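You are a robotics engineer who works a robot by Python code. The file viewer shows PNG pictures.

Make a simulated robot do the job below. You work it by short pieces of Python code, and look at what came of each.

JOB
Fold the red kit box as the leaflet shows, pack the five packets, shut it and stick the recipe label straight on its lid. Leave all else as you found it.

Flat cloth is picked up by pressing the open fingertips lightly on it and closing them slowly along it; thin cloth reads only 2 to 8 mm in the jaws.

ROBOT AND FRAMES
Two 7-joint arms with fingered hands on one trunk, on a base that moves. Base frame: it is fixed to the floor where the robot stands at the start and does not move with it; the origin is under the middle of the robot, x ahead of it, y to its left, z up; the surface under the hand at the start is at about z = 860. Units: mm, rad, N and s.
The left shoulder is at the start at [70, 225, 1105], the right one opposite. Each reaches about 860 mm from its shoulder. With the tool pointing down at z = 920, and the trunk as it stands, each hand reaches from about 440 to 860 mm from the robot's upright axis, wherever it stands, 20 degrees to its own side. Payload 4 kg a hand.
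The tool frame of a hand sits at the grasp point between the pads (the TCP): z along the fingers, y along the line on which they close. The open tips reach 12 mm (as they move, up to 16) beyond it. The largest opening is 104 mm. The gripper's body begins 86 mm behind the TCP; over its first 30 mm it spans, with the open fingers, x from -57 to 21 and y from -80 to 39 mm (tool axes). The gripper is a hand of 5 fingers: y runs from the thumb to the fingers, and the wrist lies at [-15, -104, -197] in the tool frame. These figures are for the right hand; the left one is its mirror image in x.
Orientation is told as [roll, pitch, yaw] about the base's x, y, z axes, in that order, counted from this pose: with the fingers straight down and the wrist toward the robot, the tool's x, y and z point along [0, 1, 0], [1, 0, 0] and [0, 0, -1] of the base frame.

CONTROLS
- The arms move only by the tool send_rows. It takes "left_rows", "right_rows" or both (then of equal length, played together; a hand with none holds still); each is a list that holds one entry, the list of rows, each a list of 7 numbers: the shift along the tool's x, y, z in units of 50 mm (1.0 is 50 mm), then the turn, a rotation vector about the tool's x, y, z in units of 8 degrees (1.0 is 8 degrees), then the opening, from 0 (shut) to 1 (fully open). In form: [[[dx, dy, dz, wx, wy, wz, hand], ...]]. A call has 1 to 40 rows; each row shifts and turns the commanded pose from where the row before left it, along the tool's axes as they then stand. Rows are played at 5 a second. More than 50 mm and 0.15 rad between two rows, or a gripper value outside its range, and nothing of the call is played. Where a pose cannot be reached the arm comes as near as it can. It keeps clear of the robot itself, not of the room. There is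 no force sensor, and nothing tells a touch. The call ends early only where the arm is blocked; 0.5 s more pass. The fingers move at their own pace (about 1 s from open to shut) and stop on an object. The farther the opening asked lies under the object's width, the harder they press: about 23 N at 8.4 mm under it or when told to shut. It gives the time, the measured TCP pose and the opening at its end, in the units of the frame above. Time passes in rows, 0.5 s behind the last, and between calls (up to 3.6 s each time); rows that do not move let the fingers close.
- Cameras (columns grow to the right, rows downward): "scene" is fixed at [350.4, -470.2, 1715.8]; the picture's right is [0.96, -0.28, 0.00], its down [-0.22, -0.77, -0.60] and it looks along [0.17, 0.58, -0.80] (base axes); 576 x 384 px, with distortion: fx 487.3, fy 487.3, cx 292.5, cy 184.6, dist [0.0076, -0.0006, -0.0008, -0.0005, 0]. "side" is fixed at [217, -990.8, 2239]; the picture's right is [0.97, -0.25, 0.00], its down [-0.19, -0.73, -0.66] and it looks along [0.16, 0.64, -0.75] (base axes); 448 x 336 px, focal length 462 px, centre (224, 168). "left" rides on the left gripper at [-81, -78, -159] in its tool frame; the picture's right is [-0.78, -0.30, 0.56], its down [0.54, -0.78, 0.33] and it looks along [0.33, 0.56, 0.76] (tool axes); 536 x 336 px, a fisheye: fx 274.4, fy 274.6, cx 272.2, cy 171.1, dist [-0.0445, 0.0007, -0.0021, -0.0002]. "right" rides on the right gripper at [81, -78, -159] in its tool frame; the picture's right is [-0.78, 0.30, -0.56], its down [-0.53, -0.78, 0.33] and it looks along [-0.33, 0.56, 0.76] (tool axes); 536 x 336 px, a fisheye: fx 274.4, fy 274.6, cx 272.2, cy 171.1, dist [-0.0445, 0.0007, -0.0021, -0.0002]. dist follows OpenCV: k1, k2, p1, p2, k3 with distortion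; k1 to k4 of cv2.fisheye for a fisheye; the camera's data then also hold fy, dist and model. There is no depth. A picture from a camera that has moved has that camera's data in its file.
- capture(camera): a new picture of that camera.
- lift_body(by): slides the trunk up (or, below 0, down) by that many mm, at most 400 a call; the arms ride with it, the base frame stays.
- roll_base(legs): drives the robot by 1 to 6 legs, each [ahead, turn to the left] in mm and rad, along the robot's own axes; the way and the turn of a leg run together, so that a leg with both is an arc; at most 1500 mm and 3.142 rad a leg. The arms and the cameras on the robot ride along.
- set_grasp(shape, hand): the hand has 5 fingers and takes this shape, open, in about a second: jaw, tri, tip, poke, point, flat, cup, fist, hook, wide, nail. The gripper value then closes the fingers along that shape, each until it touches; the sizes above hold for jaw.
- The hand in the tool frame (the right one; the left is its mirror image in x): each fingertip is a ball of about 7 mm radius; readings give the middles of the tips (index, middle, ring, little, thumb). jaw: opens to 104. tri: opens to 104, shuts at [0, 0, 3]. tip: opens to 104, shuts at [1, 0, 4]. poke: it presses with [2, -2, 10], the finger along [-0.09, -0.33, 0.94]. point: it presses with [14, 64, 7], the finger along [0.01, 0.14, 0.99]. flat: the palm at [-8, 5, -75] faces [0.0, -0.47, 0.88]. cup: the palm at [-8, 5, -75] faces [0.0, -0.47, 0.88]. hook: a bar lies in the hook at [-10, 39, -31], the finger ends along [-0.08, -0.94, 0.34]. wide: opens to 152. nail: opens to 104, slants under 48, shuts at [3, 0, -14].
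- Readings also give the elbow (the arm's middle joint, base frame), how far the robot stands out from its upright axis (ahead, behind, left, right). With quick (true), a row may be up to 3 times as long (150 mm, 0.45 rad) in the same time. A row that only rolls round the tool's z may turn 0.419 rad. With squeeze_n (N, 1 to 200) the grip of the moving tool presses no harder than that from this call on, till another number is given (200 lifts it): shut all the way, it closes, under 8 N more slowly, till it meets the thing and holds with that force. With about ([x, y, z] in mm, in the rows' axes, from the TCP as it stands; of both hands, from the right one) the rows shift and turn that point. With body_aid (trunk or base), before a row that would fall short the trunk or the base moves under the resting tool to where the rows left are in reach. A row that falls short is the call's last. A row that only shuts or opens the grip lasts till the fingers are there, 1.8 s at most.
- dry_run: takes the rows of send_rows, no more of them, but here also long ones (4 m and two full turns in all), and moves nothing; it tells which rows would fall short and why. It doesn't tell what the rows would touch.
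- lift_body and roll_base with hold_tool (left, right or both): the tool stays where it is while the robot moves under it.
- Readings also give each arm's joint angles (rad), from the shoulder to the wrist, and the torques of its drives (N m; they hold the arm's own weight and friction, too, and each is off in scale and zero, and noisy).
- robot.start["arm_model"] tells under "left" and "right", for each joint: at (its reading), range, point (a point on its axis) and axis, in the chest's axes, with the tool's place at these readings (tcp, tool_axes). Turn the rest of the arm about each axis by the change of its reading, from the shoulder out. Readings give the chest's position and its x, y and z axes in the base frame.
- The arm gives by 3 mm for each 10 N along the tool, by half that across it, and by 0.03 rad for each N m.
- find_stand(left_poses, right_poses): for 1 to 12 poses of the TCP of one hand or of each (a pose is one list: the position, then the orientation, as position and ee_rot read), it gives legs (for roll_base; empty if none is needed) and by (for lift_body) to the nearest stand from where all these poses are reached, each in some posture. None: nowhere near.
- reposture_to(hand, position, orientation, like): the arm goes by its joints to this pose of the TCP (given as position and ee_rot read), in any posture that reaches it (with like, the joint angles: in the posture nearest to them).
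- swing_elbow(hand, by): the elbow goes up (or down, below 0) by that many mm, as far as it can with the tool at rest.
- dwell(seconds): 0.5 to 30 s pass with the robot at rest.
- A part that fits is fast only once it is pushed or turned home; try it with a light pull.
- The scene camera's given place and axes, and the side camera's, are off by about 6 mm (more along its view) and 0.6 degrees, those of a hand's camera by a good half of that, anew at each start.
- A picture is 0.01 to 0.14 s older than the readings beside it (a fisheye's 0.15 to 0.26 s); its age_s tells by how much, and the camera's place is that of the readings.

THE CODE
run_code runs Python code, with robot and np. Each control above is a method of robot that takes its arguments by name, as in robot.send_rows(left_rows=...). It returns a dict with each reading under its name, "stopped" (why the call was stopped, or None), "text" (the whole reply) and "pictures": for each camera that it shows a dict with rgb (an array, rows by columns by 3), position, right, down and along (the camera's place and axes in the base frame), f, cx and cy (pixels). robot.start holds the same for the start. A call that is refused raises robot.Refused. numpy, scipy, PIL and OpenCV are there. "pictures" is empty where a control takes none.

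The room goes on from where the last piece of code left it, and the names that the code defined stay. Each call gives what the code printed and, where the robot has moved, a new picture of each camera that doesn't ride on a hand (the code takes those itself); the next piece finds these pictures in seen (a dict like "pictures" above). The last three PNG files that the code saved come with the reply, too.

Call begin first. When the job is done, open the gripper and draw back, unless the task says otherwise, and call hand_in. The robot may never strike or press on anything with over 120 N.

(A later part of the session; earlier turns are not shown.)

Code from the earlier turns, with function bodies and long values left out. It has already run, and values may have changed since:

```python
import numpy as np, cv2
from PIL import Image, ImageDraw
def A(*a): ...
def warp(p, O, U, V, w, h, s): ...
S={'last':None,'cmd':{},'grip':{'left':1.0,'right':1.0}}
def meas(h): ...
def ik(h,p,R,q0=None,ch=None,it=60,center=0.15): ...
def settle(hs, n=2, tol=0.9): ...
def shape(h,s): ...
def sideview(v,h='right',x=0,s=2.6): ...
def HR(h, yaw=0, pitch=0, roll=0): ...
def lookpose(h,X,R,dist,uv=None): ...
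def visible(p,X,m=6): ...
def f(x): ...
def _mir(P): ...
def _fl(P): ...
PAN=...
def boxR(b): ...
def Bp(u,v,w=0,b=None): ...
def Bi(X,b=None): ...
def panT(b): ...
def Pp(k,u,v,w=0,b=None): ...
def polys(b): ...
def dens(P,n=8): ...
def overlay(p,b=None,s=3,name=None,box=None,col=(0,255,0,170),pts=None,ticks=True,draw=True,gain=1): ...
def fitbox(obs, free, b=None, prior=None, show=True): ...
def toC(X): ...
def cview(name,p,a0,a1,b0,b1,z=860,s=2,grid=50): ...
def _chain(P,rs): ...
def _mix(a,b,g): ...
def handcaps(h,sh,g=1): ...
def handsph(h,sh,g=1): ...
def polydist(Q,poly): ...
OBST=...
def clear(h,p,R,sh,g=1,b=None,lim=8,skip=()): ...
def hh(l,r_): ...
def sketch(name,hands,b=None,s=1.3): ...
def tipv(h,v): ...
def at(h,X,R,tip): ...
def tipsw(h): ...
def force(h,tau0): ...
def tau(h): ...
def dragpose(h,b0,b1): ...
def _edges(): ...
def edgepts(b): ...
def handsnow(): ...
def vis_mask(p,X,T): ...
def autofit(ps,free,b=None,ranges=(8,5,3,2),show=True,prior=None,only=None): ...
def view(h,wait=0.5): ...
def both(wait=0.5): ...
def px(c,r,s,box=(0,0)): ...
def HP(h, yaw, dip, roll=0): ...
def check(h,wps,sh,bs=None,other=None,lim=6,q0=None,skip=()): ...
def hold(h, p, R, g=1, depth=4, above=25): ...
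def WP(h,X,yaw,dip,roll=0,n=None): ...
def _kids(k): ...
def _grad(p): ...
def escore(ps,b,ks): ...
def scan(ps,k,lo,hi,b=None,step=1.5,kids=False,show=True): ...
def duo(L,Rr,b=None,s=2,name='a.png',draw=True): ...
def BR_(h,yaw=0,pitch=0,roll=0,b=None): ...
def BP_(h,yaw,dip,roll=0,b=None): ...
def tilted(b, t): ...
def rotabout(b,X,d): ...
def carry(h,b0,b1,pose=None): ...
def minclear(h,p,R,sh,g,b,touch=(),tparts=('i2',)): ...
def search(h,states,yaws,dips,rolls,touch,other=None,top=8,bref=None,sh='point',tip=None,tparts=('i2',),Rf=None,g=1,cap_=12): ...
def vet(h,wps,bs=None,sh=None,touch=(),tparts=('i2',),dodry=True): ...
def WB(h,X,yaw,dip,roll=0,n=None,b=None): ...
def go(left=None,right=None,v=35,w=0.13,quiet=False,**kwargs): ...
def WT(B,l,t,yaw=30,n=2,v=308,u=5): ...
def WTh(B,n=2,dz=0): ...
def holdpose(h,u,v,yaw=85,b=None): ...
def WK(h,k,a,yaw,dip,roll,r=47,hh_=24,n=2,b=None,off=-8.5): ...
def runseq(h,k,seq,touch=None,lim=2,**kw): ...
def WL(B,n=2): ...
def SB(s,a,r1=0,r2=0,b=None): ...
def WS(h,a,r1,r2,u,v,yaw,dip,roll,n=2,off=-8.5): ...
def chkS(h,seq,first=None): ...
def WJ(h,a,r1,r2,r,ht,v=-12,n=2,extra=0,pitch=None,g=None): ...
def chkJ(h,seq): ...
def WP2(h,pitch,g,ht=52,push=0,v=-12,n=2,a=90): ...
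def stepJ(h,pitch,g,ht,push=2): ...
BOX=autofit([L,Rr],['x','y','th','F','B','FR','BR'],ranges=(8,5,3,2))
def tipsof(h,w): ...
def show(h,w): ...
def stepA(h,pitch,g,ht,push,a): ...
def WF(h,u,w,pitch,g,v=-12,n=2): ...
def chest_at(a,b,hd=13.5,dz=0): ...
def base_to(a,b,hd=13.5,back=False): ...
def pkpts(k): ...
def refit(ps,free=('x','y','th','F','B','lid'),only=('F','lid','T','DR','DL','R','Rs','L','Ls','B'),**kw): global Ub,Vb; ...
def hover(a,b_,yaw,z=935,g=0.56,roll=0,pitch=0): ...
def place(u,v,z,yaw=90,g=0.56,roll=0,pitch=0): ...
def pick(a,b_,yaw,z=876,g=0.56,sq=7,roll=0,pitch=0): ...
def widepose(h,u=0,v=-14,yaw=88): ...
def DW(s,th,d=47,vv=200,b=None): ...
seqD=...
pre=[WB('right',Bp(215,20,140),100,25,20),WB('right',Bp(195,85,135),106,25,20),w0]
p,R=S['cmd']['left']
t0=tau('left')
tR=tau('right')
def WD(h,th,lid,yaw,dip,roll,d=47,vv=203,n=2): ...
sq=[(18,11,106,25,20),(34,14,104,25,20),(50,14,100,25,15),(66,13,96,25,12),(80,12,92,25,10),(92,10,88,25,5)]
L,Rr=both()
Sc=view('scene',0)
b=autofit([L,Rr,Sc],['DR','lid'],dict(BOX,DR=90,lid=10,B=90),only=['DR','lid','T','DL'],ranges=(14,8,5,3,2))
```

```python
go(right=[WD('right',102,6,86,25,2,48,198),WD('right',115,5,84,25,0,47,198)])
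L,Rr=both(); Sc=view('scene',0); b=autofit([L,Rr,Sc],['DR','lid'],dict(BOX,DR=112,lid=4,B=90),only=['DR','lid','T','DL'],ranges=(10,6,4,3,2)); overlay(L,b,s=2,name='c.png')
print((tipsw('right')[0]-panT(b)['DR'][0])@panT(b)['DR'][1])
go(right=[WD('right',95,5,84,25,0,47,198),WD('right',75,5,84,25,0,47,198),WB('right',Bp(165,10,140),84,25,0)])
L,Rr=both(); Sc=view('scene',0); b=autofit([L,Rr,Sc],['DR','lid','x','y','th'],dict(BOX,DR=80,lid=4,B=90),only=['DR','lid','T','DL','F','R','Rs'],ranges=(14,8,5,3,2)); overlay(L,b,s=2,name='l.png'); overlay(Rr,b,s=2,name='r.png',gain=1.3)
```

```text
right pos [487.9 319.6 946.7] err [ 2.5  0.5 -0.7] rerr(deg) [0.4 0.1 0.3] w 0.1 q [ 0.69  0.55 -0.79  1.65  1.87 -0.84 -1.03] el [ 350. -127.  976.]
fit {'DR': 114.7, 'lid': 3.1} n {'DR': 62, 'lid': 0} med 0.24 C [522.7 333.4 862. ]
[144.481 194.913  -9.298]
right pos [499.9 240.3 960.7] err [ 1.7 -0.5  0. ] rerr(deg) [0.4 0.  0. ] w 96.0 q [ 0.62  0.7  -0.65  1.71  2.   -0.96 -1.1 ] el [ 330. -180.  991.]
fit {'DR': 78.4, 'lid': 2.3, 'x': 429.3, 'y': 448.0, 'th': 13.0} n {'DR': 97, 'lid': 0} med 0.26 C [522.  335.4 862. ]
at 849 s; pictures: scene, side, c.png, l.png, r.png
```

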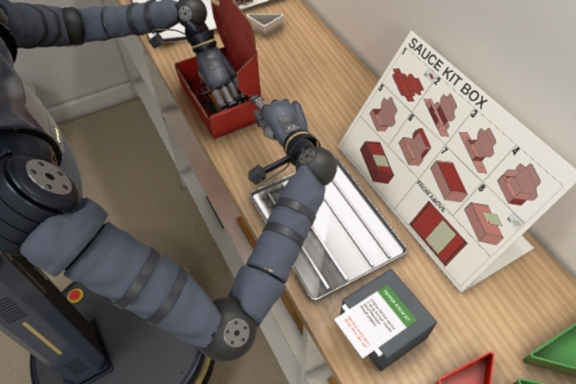

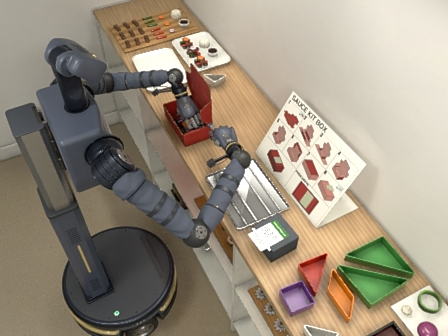

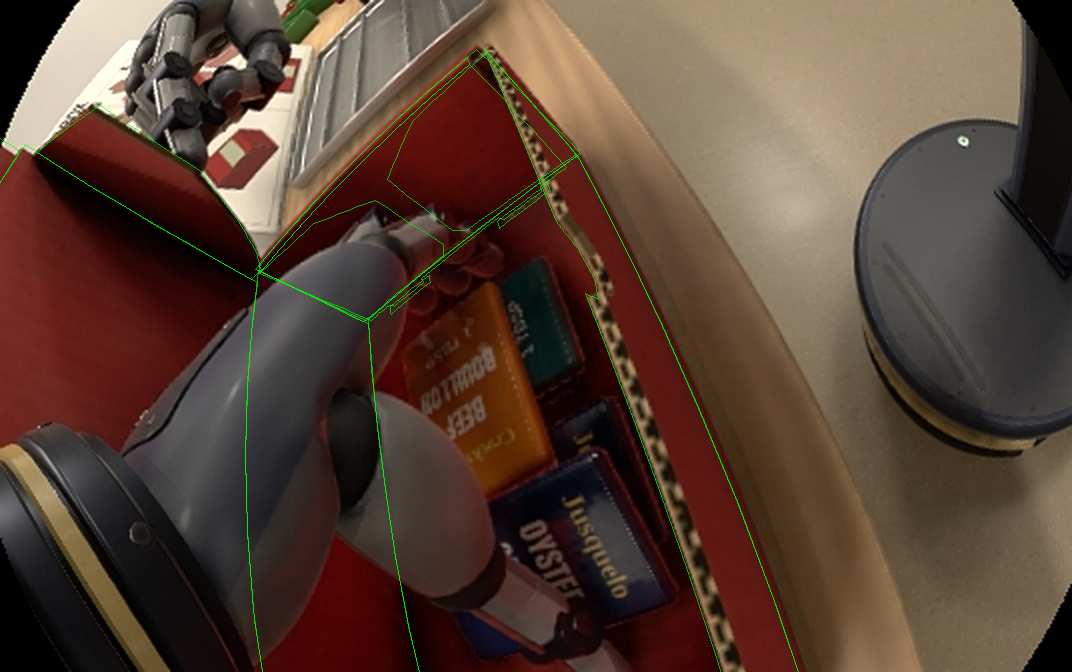

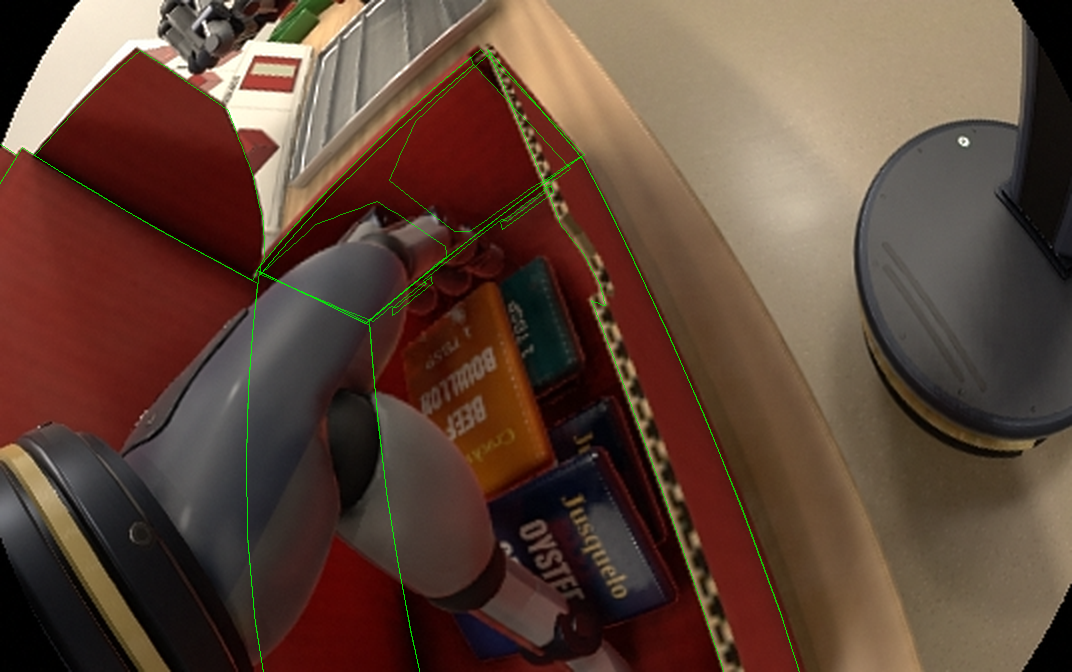

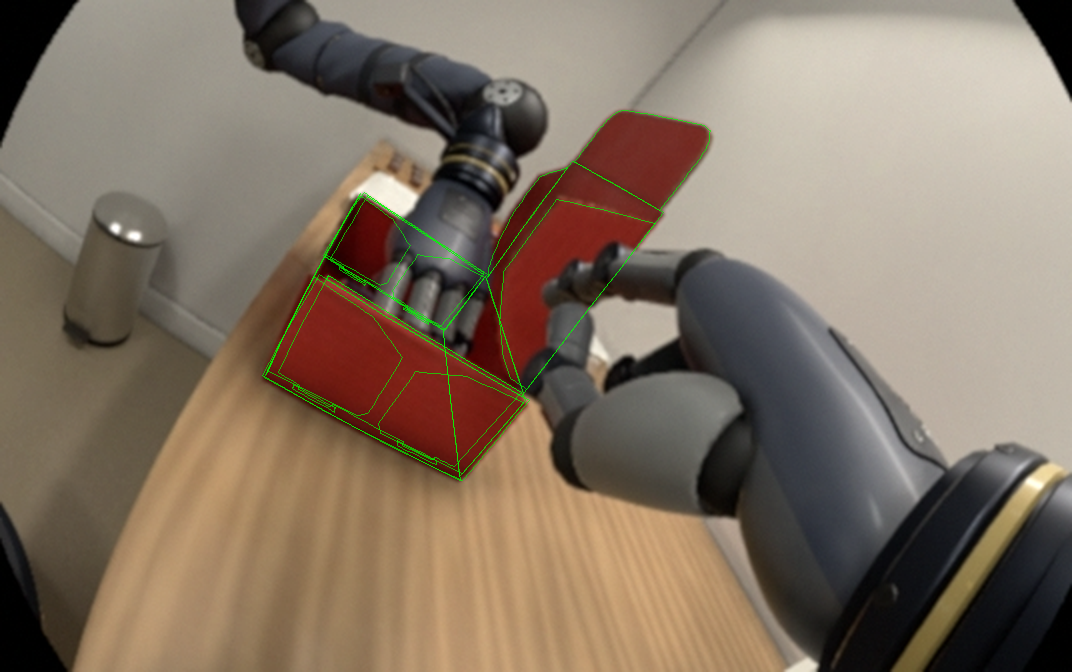

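```python
BOX.update(x=b['x'],y=b['y'],th=13.1,lid=2.3,B=90); Ub=boxR(BOX)[:,0]; Vb=boxR(BOX)[:,1]
go(right=[WD('right',75,3,84,25,0,46,200),WD('right',95,3,84,25,0,46,200),WD('right',110,3,82,25,0,46,200),WD('right',121,3,80,25,0,46,200)])
L,Rr=both(); Sc=view('scene',0); b=autofit([L,Rr,Sc],['DR','lid'],dict(BOX,DR=119),only=['DR','lid','T','DL'],ranges=(10,6,4,3,2))
go(right=[WD('right',100,3,84,25,0,46,200),WD('right',78,3,84,25,0,46,200),WB('right',Bp(175,0,140),84,25,0)])
L,Rr=both(); Sc=view('scene',0); b=autofit([L,Rr,Sc],['DR','lid','x','y','th'],dict(BOX,DR=82),only=['DR','lid','T','DL','F','R','Rs'],ranges=(8,5,3,2)); overlay(L,b,s=2,name='l.png')
```

```text
right pos [487.1 322.8 951.6] err [ 3.2 -1.8  0.3] rerr(deg) [0.2 0.1 0.2] w 96.0 q [ 0.68  0.56 -0.81  1.72  1.78 -0.75 -0.91] el [ 346. -133.  980.]
fit {'DR': 120.2, 'lid': 1.3} n {'DR': 62, 'lid': 0} med 0.21 C [522.  335.4 862. ]
right pos [489.1 227.3 959.8] err [-0.  -3.1 -0.9] rerr(deg) [ 0.4  0.  -0. ] w 96.0 q [ 0.59  0.75 -0.65  1.76  2.03 -0.94 -1.1 ] el [ 321. -196.  992.]
fit {'DR': 83.7, 'lid': 0.7, 'x': 428.6, 'y': 448.6, 'th': 13.3} n {'DR': 99, 'lid': 0} med 0.22 C [521.5 336.2 862. ]
at 854 s; pictures: scene, side, l.png
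```

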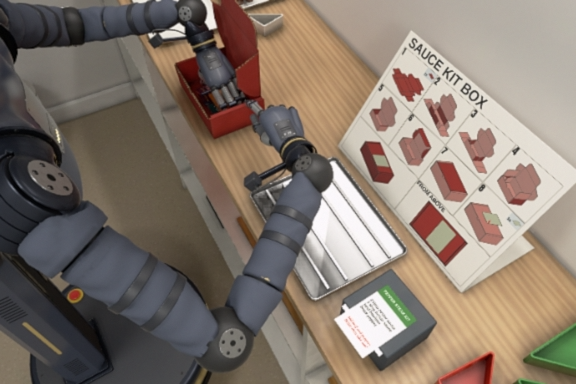

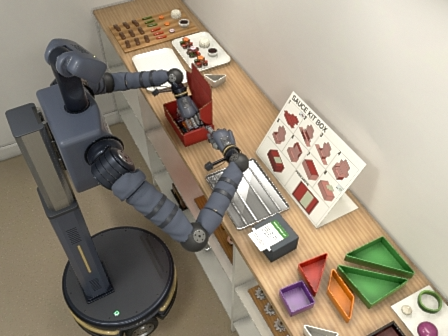

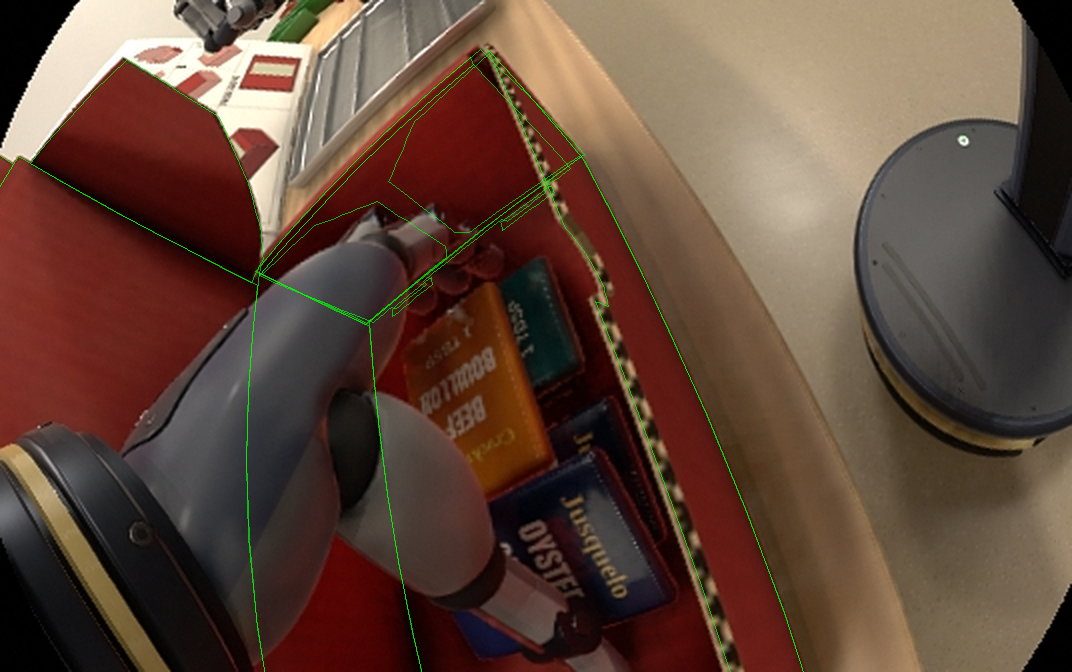

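```python
BOX.update(x=b['x'],y=b['y'],th=b['th'],DR=83.7,lid=0.7); Ub=boxR(BOX)[:,0]; Vb=boxR(BOX)[:,1]
p,R=S['cmd']['left']
go(left=[(p+A(0,0,20),R,0.96,4),(p+A(0,0,135),R,0.96)])
L,Rr=both(); Sc=view('scene',0); refit([L,Rr,Sc],('x','y','th','DR','lid'),('DR','lid','T','DL','F','R','Rs','L','Ls'))
def bview(p,w=10,s=4,name=None,u0=-115,u1=115,v0=-75,v1=75,grid=20):
    I=Image.fromarray(warp(p,Bp(u0,v1,w),Ub,-Vb,u1-u0,v1-v0,s)); D=ImageDraw.Draw(I,'RGBA')
    for x in range(int(np.ceil(u0/grid))*grid,int(u1)+1,grid):
        D.line([((x-u0)*s,0),((x-u0)*s,I.height)],fill=(0,255,255,60)); D.text(((x-u0)*s+2,2),str(x),fill=(0,255,255,255))
    for y in range(int(np.ceil(v0/grid))*grid,int(v1)+1,grid):
        D.line([(0,(v1-y)*s),(I.width,(v1-y)*s)],fill=(0,255,255,60)); D.text((2,(v1-y)*s+1),str(y),fill=(0,255,255,255))
    if name: I.save(name)
    return np.asarray(I)
bview(L,14,name='c.png'); overlay(L,s=2,name='l.png')
```

```text
left pos [414.9 443.3 977.5] err [-1.9  0.3 -3.5] rerr(deg) [-0.1 -0.3 -0.1] w 147.0 q [ 0.87  0.73 -0.65  1.84  1.59 -1.57 -0.69] el [ 146.  666. 1040.]
fit {'x': 428.7, 'y': 449.4, 'th': 12.9, 'DR': 86.9, 'lid': 0.6} n {'DR': 73, 'lid': 0} med 0.27 C [521.7 336.9 862. ]
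at 857 s; pictures: scene, side, c.png, l.png
```

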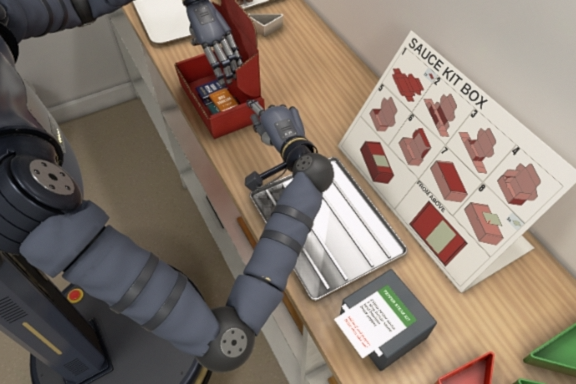

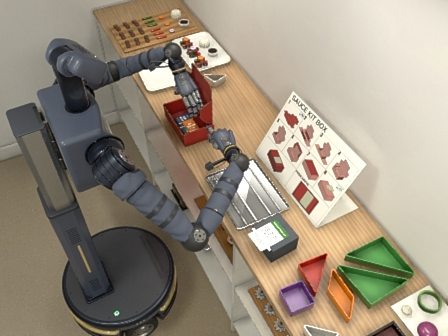

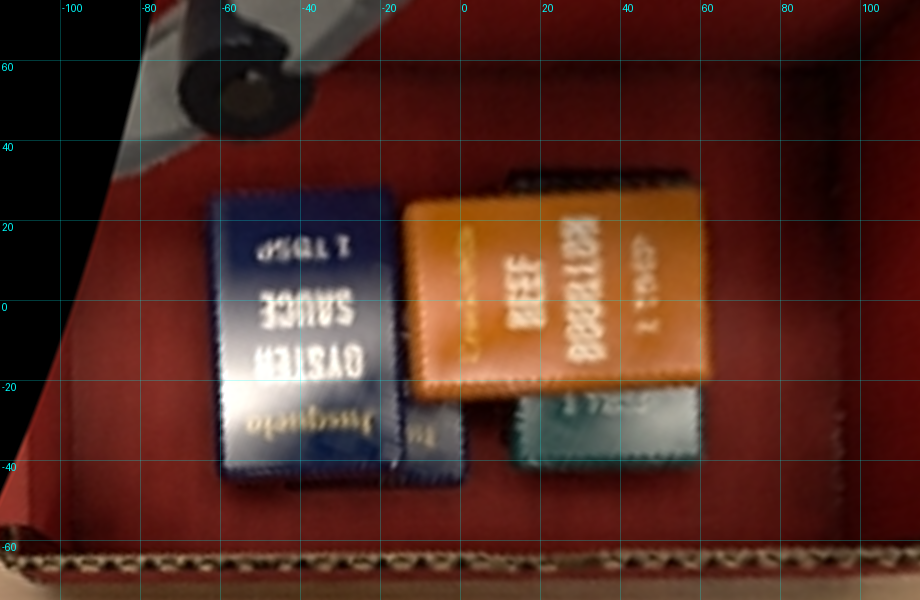

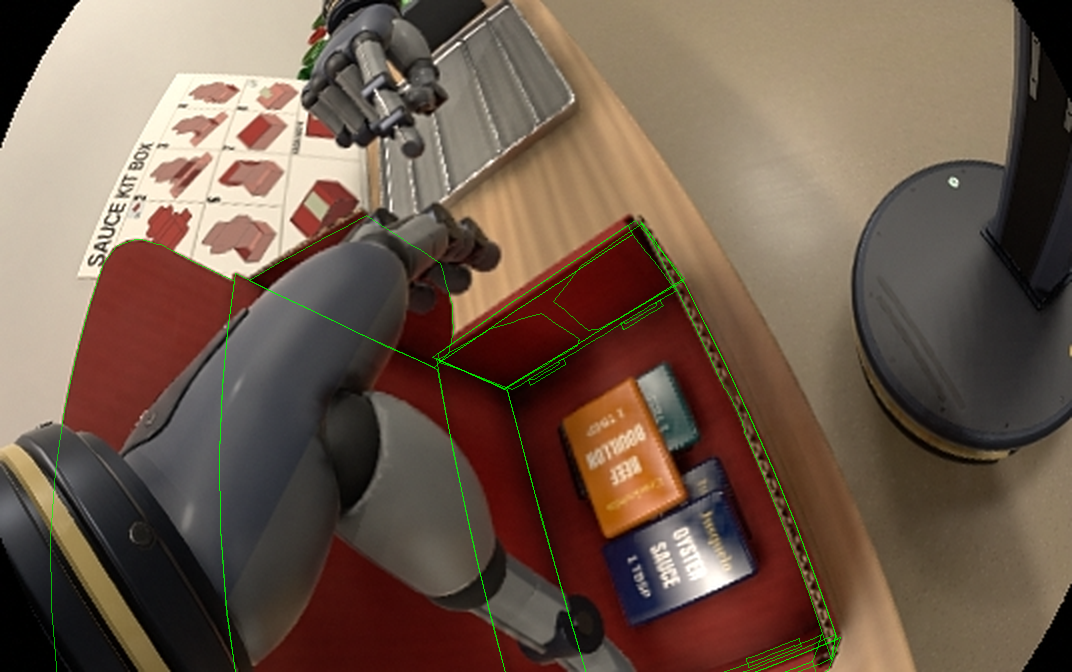

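```python
c=toC(Bp(0,0,0)); OBST['packs']=((c[0]-47,c[1]-62,860),(c[0]+33,c[1]+62,877)); OBST['pack3']=((c[0]-26,c[1]-62,860),(c[0]+30,c[1]+15,884))
BOX.update(DR=84.5,th=13.1); Ub=boxR(BOX)[:,0]; Vb=boxR(BOX)[:,1]
for v in (-10,5):
    sts=[(dict(BOX,lid=l,DL=d),Bp(-82,v,7.5)) for l,d in ((0,0),(14,40),(12,90),(4,122))]
    print(v); search('right',sts,range(35,91,10),(50,58,66,74),(-15,0,15,30),('base','counter'),top=5,cap_=12)
```

```text
-10
yaw 65 dip 66 roll -15 clear 10.8 packs:i1 ikm 0.41 [ 1.    0.01 -1.23  1.46  0.89 -1.19 -0.09] elz 1019
yaw 75 dip 74 roll 15 clear 8.5 F:t0 ikm 0.35 [ 1.07 -0.05 -1.27  1.41  0.94 -1.32  0.31] elz 1037
yaw 85 dip 74 roll 30 clear 7.6 T:wrist ikm 0.35 [ 1.07 -0.05 -1.25  1.39  0.97 -1.32  0.39] elz 1037
yaw 65 dip 74 roll 0 clear 7.2 F:t0 ikm 0.35 [ 1.08 -0.05 -1.28  1.42  0.91 -1.32  0.24] elz 1040
yaw 55 dip 74 roll -15 clear 6.7 F:t0 ikm 0.34 [ 1.09 -0.07 -1.3   1.42  0.9  -1.32  0.17] elz 1045
5
yaw 55 dip 74 roll 0 clear 11.5 packs:i1 ikm 0.33 [ 1.07 -0.07 -1.28  1.42  0.82 -1.35  0.43] elz 1038
yaw 65 dip 74 roll 15 clear 11.0 packs:i1 ikm 0.33 [ 1.06 -0.07 -1.26  1.42  0.84 -1.35  0.5 ] elz 1034
yaw 55 dip 66 roll -15 clear 10.8 packs:i1 ikm 0.39 [ 0.99 -0.01 -1.24  1.49  0.76 -1.22  0.13] elz 1015
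yaw 75 dip 74 roll 30 clear 10.4 packs:i1 ikm 0.34 [ 1.05 -0.07 -1.25  1.41  0.87 -1.35  0.58] elz 1033
yaw 65 dip 66 roll 0 clear 10.1 packs:i1 ikm 0.41 [ 0.97  0.   -1.21  1.48  0.81 -1.21  0.18] elz 1010
at 857 s; pictures: none, as the robot has not moved
```

```python
wl=[(Bp(-110,-45,150),BR_('left',85,10),0.9),(Bp(-250,-20,150),HR('left',85,15),0.9)]
if vet('left',wl)>5: go(left=wl)
shape('left','point'); print(S['last']['left_fingertips'][0],S['last']['right_fingertips'][0])
ph,Rh=WB('right',Bp(-82,-3,7.5),65,66,-10)[:2]
wr=[WB('right',Bp(165,-50,150),75,45,0),WB('right',Bp(60,-50,140),65,66,-10),(ph+A(0,0,110),Rh,1),(ph+A(0,0,25),Rh,1)]
print(vet('right',wr))
sqL=[(-16,1,112,25,20),(0,2,112,25,20),(6,8,112,25,20),(22,11,110,25,20),(40,11,106,25,20),(60,9,100,25,15),(80,6,94,25,10),(100,4,88,25,5),(112,3,84,25,0),(121,2,80,25,0)]
q=None
for a in sqL:
    w=WD('left',*a,d=48,vv=194); c=minclear('left',w[0],w[1],'point',1,dict(BOX,DL=max(a[0],0),lid=a[1]),('DL',)); q,ep,er,mg,pts=ik('left',w[0],w[1],q); print(a,round(c[0],1),c[1],round(ep),round(mg,2),toC(pts[3]).round(),hh((w[0],w[1],'point',1),(ph,Rh,'point',1)))
```

```text
vet left min (23.5, 'lid:l1', 0) of 19 hands 89.0
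left pos [ 355.5  687.5 1011.2] err [ 3.  -0.8 -0.8] rerr(deg) [-0.2 -0.3  0.3] w 138.1 q [ 0.71  1.08 -0.3   1.32  2.02 -1.79 -1.32] el [  46.  719. 1083.]
[-14.3, 63.6, -1.1] [13.8, 62.5, -0.3]
vet right min (9.1, 'DR:l0', 13) of 29 hands 99.8
9.1
(-16, 1, 112, 25, 20) 24.0 DL:i1 65 0.02 [ 377.  570. 1132.] (109.5, 'i2', 'r0')
(0, 2, 112, 25, 20) 11.3 DL:i1 40 0.02 [ 368.  582. 1126.] (106.5, 'i2', 'palm')
(6, 8, 112, 25, 20) 12.9 DL:i1 56 0.02 [ 368.  584. 1135.] (101.4, 'i2', 'palm')
(22, 11, 110, 25, 20) 14.9 DL:i1 23 0.02 [ 356.  596. 1122.] (93.2, 'i2', 'palm')
(40, 11, 106, 25, 20) 15.8 DL:i1 26 0.02 [ 354.  598. 1120.] (83.4, 'i2', 'palm')
(60, 9, 100, 25, 15) 15.8 DL:i1 0 0.08 [ 308.  620. 1060.] (70.7, 'i2', 'palm')
(80, 6, 94, 25, 10) 15.3 DL:i1 0 0.2 [ 273.  631. 1033.] (56.7, 'i2', 'palm')
(100, 4, 88, 25, 5) 14.5 DL:i1 0 0.32 [ 248.  632. 1011.] (42.2, 'i2', 'palm')
(112, 3, 84, 25, 0) 14.0 DL:i1 0 0.38 [238. 629. 999.] (34.4, 'i2', 'palm')
(121, 2, 80, 25, 0) 13.7 DL:i1 0 0.44 [225. 626. 987.] (29.9, 'i2', 'palm')
at 860 s; pictures: scene, side
```

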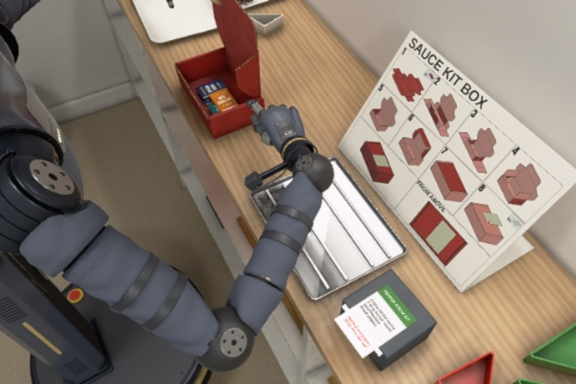

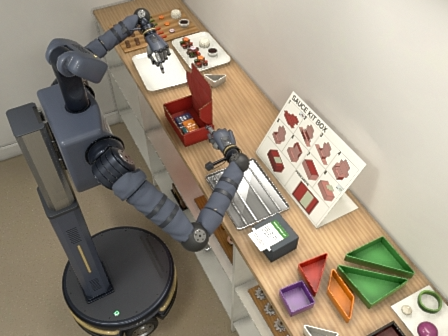

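```python
Q0=S['last']['left_joint angles']
def DWl(th,lid): return DW('DL',th,48,194,dict(BOX,lid=lid))
for ths in [((-14,1),(0,2),(6,9)),((22,11),(45,11))]:
    print(ths); search('left',[DWl(*t) for t in ths],range(70,111,10),(10,20,30,40,55),(0,20,40,60),('DL',),other=(ph,Rh,'point',1),top=7)
```

```text
((-14, 1), (0, 2), (6, 9))
yaw 110 dip 40 roll 60 clear 9.8 DL:i1 ikm 0.04 [ 1.16  0.78 -0.85  0.68  2.01 -1.91 -0.84] elz 1105
yaw 110 dip 55 roll 60 clear 9.4 DL:t2 ikm 0.2 [ 1.19  0.89 -0.91  0.99  1.91 -1.78 -0.72] elz 1120
yaw 110 dip 55 roll 40 clear 9.0 DL:i1 ikm 0.12 [ 1.25  0.8  -0.95  0.81  1.91 -1.85 -1.13] elz 1126
yaw 100 dip 55 roll 60 clear 8.4 DL:i1 ikm 0.33 [ 1.05  0.98 -0.77  1.18  1.89 -1.66 -0.52] elz 1105
yaw 100 dip 40 roll 60 clear 8.2 DL:i1 ikm 0.24 [ 0.97  0.9  -0.67  0.97  2.03 -1.74 -0.63] elz 1082
yaw 100 dip 20 roll 60 clear 8.1 DL:i1 ikm 0.03 [ 0.92  0.75 -0.53  0.64  2.14 -1.91 -0.74] elz 1054
yaw 100 dip 30 roll 60 clear 8.1 DL:i1 ikm 0.15 [ 0.93  0.83 -0.6   0.82  2.1  -1.81 -0.69] elz 1067
((22, 11), (45, 11))
yaw 110 dip 30 roll 60 clear 15.9 DL:i1 ikm 0.03 [ 0.99  0.83 -0.74  0.79  2.15 -1.92 -0.79] elz 1074
yaw 110 dip 40 roll 60 clear 15.3 DL:i1 ikm 0.13 [ 1.01  0.9  -0.78  0.97  2.08 -1.83 -0.74] elz 1088
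yaw 100 dip 20 roll 60 clear 15.1 DL:i1 ikm 0.14 [ 0.72  0.84 -0.45  0.92  2.22 -1.82 -0.66] elz 1033
yaw 100 dip 10 roll 60 clear 15.1 DL:i1 ikm 0.04 [ 0.71  0.75 -0.38  0.77  2.26 -1.9  -0.69] elz 1016
yaw 100 dip 30 roll 60 clear 14.9 DL:i1 ikm 0.22 [ 0.76  0.92 -0.51  1.05  2.16 -1.74 -0.62] elz 1051
yaw 100 dip 20 roll 40 clear 14.7 DL:i1 ikm 0.02 [ 0.84  0.76 -0.49  0.73  2.2  -1.92 -1.06] elz 1039
yaw 110 dip 40 roll 40 clear 14.6 DL:i1 ikm 0.05 [ 1.09  0.82 -0.83  0.79  2.08 -1.91 -1.14] elz 1093
at 860 s; pictures: none, as the robot has not moved
```

```python
sqL=[(-16,1,100,55,55),(0,2,100,55,55),(6,8,100,55,55),(22,11,100,52,50),(40,11,98,46,42),(60,9,95,40,32),(80,6,91,34,20),(100,4,86,30,10),(112,3,83,28,5),(121,2,80,27,0)]
q=None
for a in sqL:
    w=WD('left',*a,d=48,vv=194); c=minclear('left',w[0],w[1],'point',1,dict(BOX,DL=max(a[0],0),lid=a[1]),('DL',)); q,ep,er,mg,pts=ik('left',w[0],w[1],q); print(a,round(c[0],1),c[1],round(ep),round(mg,2),hh((w[0],w[1],'point',1),(ph,Rh,'point',1)))
go(right=wr[:3]); settle('right'); go(right=wr[3],quiet=True); settle('right'); t0=tau('right')
go(right=(ph-A(0,0,8),Rh,1,5)); print(force('right',t0).round(1),Bi(tipsw('right'))[0].round(1))
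w0=WD('left',*sqL[0],d=48,vv=194)
preL=[WB('left',Bp(-215,20,140),92,45,35),WB('left',Bp(-190,80,135),98,55,55),w0]
print(vet('left',preL))
Rr=view('right'); overlay(Rr,s=2,name='r.png',gain=1.3)
```

```text
(-16, 1, 100, 55, 55) 9.6 DL:t2 0 0.36 (109.7, 'i2', 'r0')
(0, 2, 100, 55, 55) 10.1 DL:i1 0 0.39 (106.7, 'i2', 'palm')
(6, 8, 100, 55, 55) 11.5 DL:t2 0 0.41 (101.6, 'i2', 'palm')
(22, 11, 100, 52, 50) 13.3 DL:i1 0 0.39 (93.3, 'i2', 'palm')
(40, 11, 98, 46, 42) 14.2 DL:i1 0 0.38 (83.4, 'i2', 'palm')
(60, 9, 95, 40, 32) 14.3 DL:i1 0 0.36 (70.7, 'i2', 'palm')
(80, 6, 91, 34, 20) 14.2 DL:i1 0 0.36 (56.7, 'i2', 'palm')
(100, 4, 86, 30, 10) 13.9 DL:i1 0 0.4 (42.1, 'i2', 'palm')
(112, 3, 83, 28, 5) 13.6 DL:i1 0 0.43 (34.4, 'i2', 'palm')
(121, 2, 80, 27, 0) 13.4 DL:i1 0 0.46 (29.9, 'i2', 'palm')
right pos [422.9 465.6 979. ] err [ 4.8  1.9 -3. ] rerr(deg) [ 0.2  0.1 -0. ] w 96.0 q [ 1.25  0.01 -1.21  1.5   1.08 -1.28  0.09] el [ 424.   71. 1091.]
right pos [418.2 462.4 870.3] err [ 0.1 -1.3  6.3] rerr(deg) [1.4 0.1 0.1] w 96.0 q [ 1.07  0.04 -1.33  1.47  0.94 -1.09  0.06] el [ 400.   53. 1035.]
[ 0.8 -3.3 10.9] [-78.4  -2.4   7.5]
vet left min (9.2, 'DL:t2', 11) of 12 hands 112.0
9.2
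at 869 s; pictures: scene, side, r.png
```

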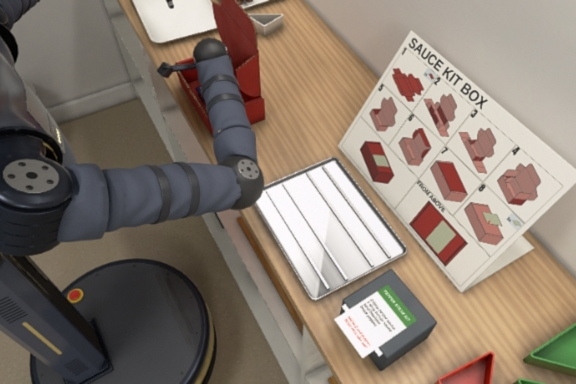

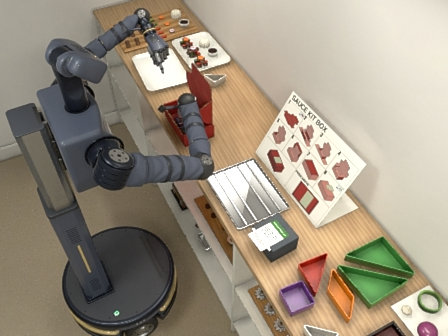

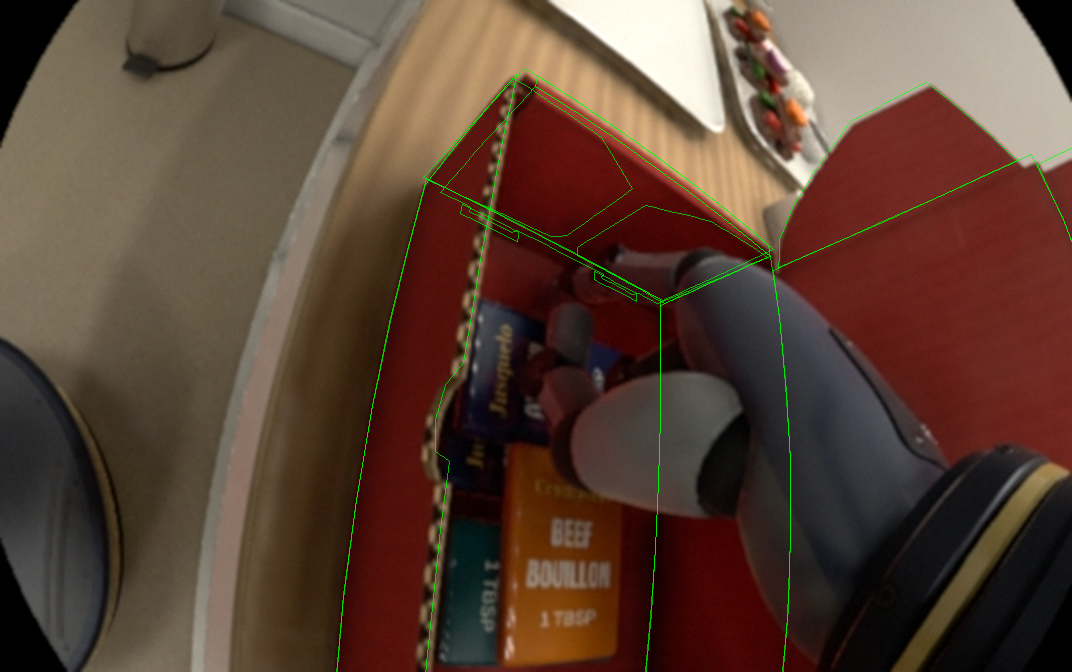

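```python
go(right=(ph-A(0,0,13),Rh,1,2)); print(force('right',t0).round(1),Bi(tipsw('right'))[0].round(1))
go(left=preL); settle('left')
go(left=[WD('left',*a,d=48,vv=194) for a in sqL[1:6]])
L,Rr=both(); Sc=view('scene',0); b=autofit([L,Rr,Sc],['DL','lid'],dict(BOX,DL=58,lid=9),only=['DR','lid','T','DL'],ranges=(14,8,5,3,2)); overlay(L,b,s=2,name='l.png'); overlay(Rr,b,s=2,name='r.png',gain=1.3)
print((tipsw('left')[0]-panT(b)['DL'][0])@panT(b)['DL'][1])
```

```text
right pos [417.3 462.6 866.6] err [-0.8 -1.1  7.6] rerr(deg) [ 2.1  0.2 -0. ] w 0.1 q [ 1.06  0.05 -1.33  1.47  0.94 -1.07  0.05] el [ 400.   52. 1032.]
[ 1.2 -4.3 15.6] [-83.   -3.3   4.5]
left pos [439.5 659.2 986.6] err [0.2 1.6 0.8] rerr(deg) [ 0.  -0.1 -0.1] w 96.0 q [ 1.06  0.81 -0.61  1.    1.71 -1.78 -0.65] el [ 151.  691. 1095.]
left pos [391.5 631.6 955.6] err [-1.4 -2.7 -0.7] rerr(deg) [ 0.  -0.2  0.5] w 96.0 q [ 0.72  0.89 -0.4   1.17  1.99 -1.72 -0.97] el [  89.  692. 1044.]
fit {'DL': 63.9, 'lid': 11.3} n {'DL': 78, 'lid': 0} med 0.26 C [521.7 336.9 862. ]
[-144.088  194.017  -10.122]
at 878 s; pictures: scene, side, l.png, r.png
```

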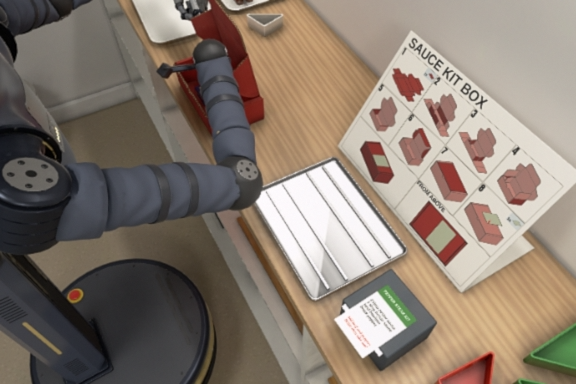

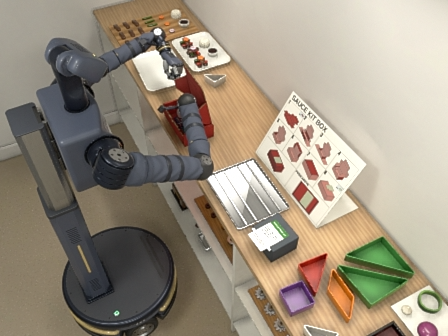

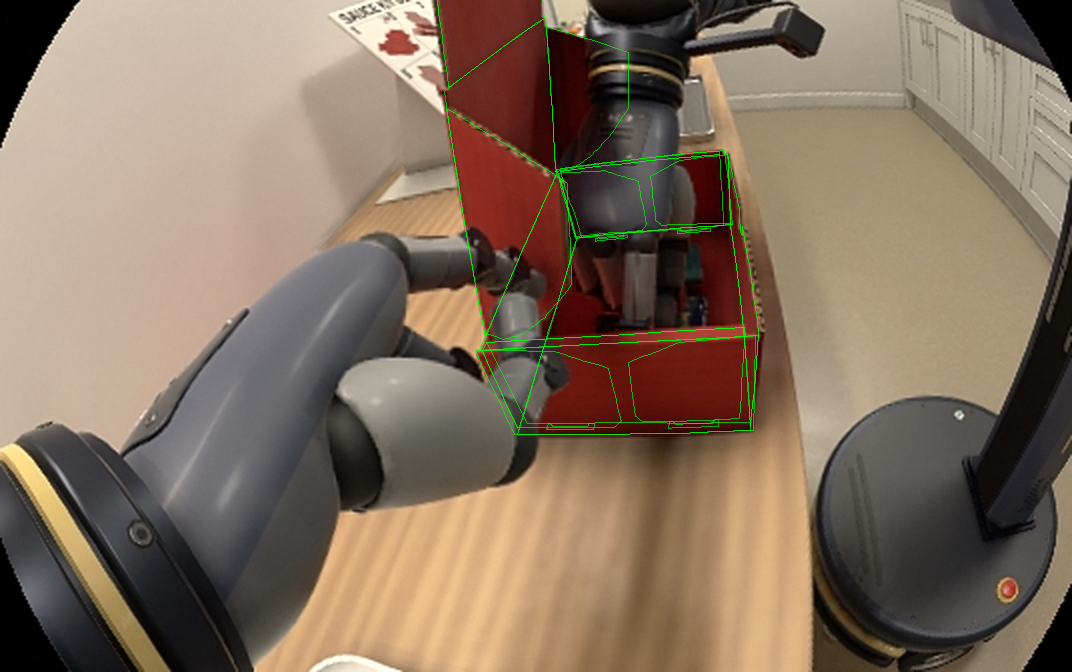

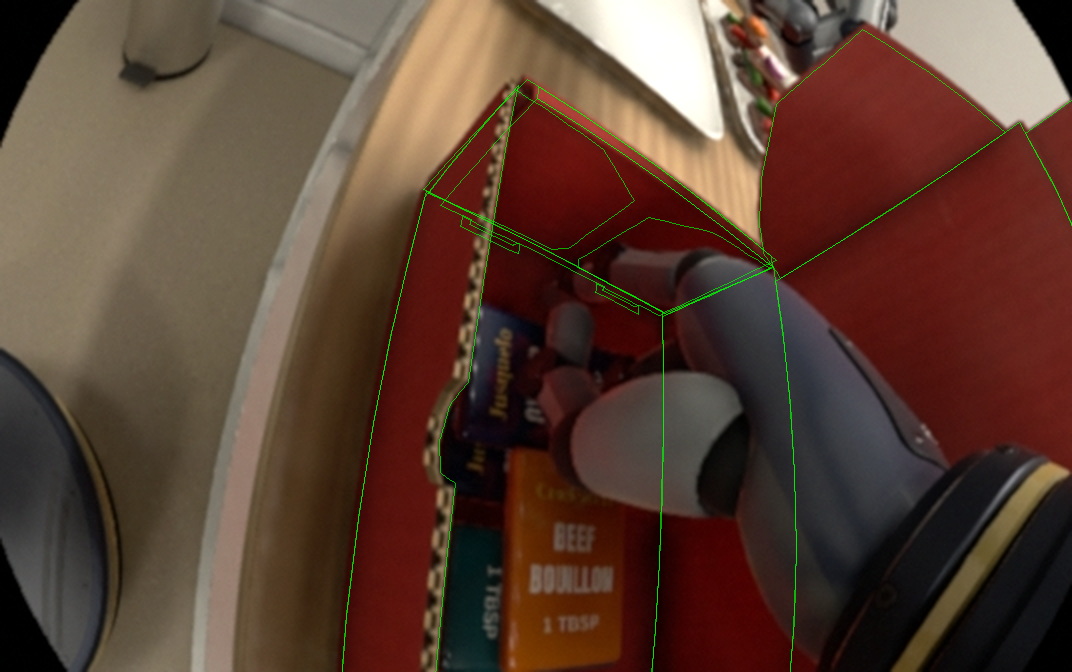

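```python
go(left=[WD('left',*a,d=48,vv=194) for a in sqL[6:9]])
L,Rr=both(); Sc=view('scene',0); b=autofit([L,Rr,Sc],['DL','lid','x','y','th'],dict(BOX,DL=114,lid=4),only=['DR','lid','T','DL','L','Ls','F'],ranges=(10,6,4,3,2)); overlay(L,b,s=2,name='l.png'); overlay(Rr,b,s=2,name='r.png',gain=1.3)
print((tipsw('left')[0]-panT(b)['DL'][0])@panT(b)['DL'][1])
```

```text
left pos [413.7 587.8 946.6] err [-1.6 -2.7 -0.2] rerr(deg) [-0.1 -0.2  0.2] w 95.9 q [ 0.52  0.84 -0.25  1.3   2.12 -1.55 -1.32] el [  69.  677. 1004.]
fit {'DL': 114.3, 'lid': 3.9, 'x': 428.2, 'y': 451.2, 'th': 13.5} n {'DL': 66, 'lid': 0} med 0.26 C [521.7 338.8 862. ]
[-147.556  192.308   -7.741]
at 880 s; pictures: scene, side, l.png, r.png
```

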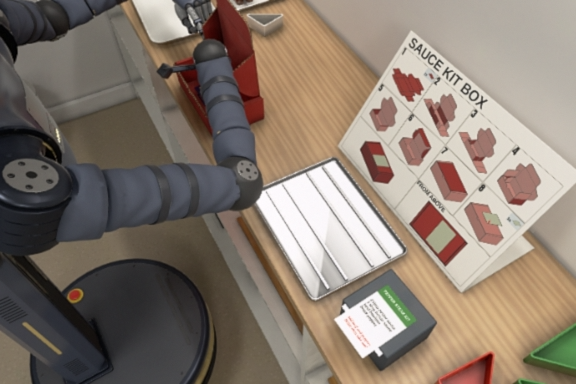

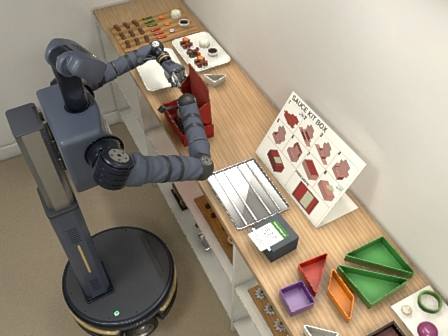

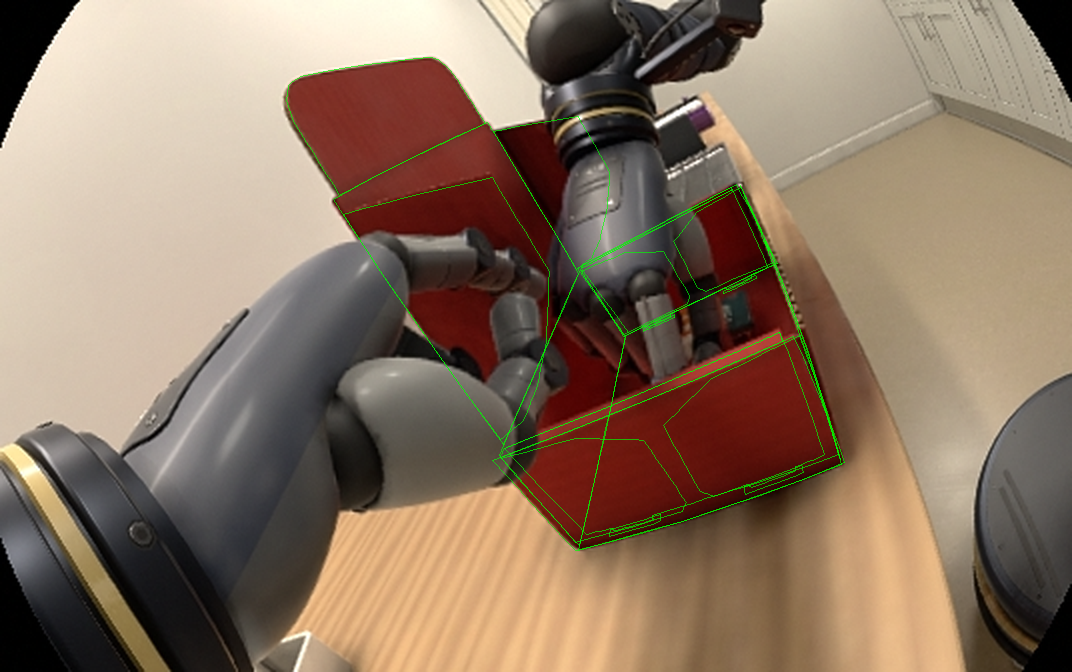

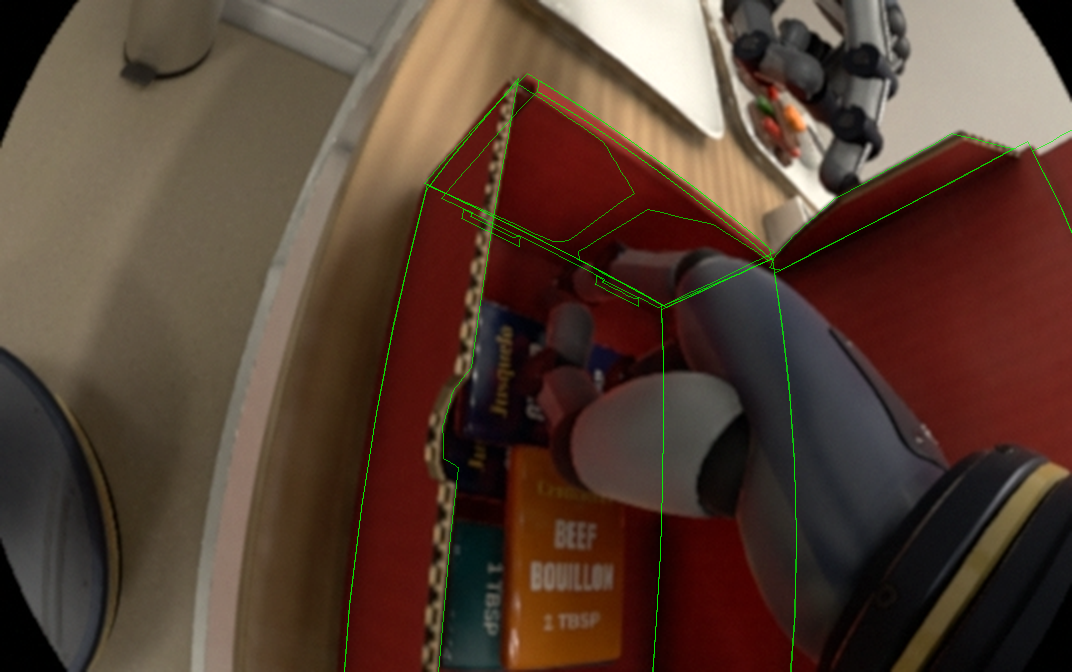

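```python
go(left=WD('left',118,2.5,81,27,2,d=47,vv=194))
L,Rr=both(); b2=autofit([L,Rr],['DL','lid'],dict(b,DL=120),only=['DR','lid','T','DL'],ranges=(6,4,3,2))
go(left=[WD('left',100,3,81,27,2,d=47,vv=194),WD('left',78,3,81,27,2,d=47,vv=194),WB('left',Bp(-185,-10,150),75,30,5)])
BOX.update(x=b['x'],y=b['y'],th=b['th'],DL=83,lid=3)
L,Rr=both(); Sc=view('scene',0); refit([L,Rr,Sc],('x','y','th','DL','lid','F'),('DR','lid','T','DL','F','L','Ls'),ranges=(10,6,4,3,2)); overlay(L,s=2,name='l.png'); overlay(Rr,s=2,name='r.png',gain=1.3)
```

```text
left pos [419.9 584.2 946.8] err [-0.4 -2.5 -0.2] rerr(deg) [-0.  -0.2 -0. ] w 0.0 q [ 0.51  0.82 -0.23  1.31  2.12 -1.52 -1.36] el [  69.  674. 1002.]
fit {'DL': 121.3, 'lid': 0.7} n {'DL': 43, 'lid': 0} med 0.23 C [521.7 338.8 862. ]
left pos [359.4 675.  975. ] err [-0.6 -3.5  0.7] rerr(deg) [ 0.1 -0.5 -0. ] w 0.0 q [ 0.38  1.04 -0.08  1.29  2.23 -1.57 -1.34] el [  12.  706. 1039.]
fit {'x': 426.2, 'y': 450.6, 'th': 13.4, 'DL': 83.8, 'lid': -0.8, 'F': 88.8} n {'DL': 81, 'lid': 0, 'F': 152} med 0.25 C [519.6 338.6 862. ]
at 884 s; pictures: scene, side, l.png, r.png
```

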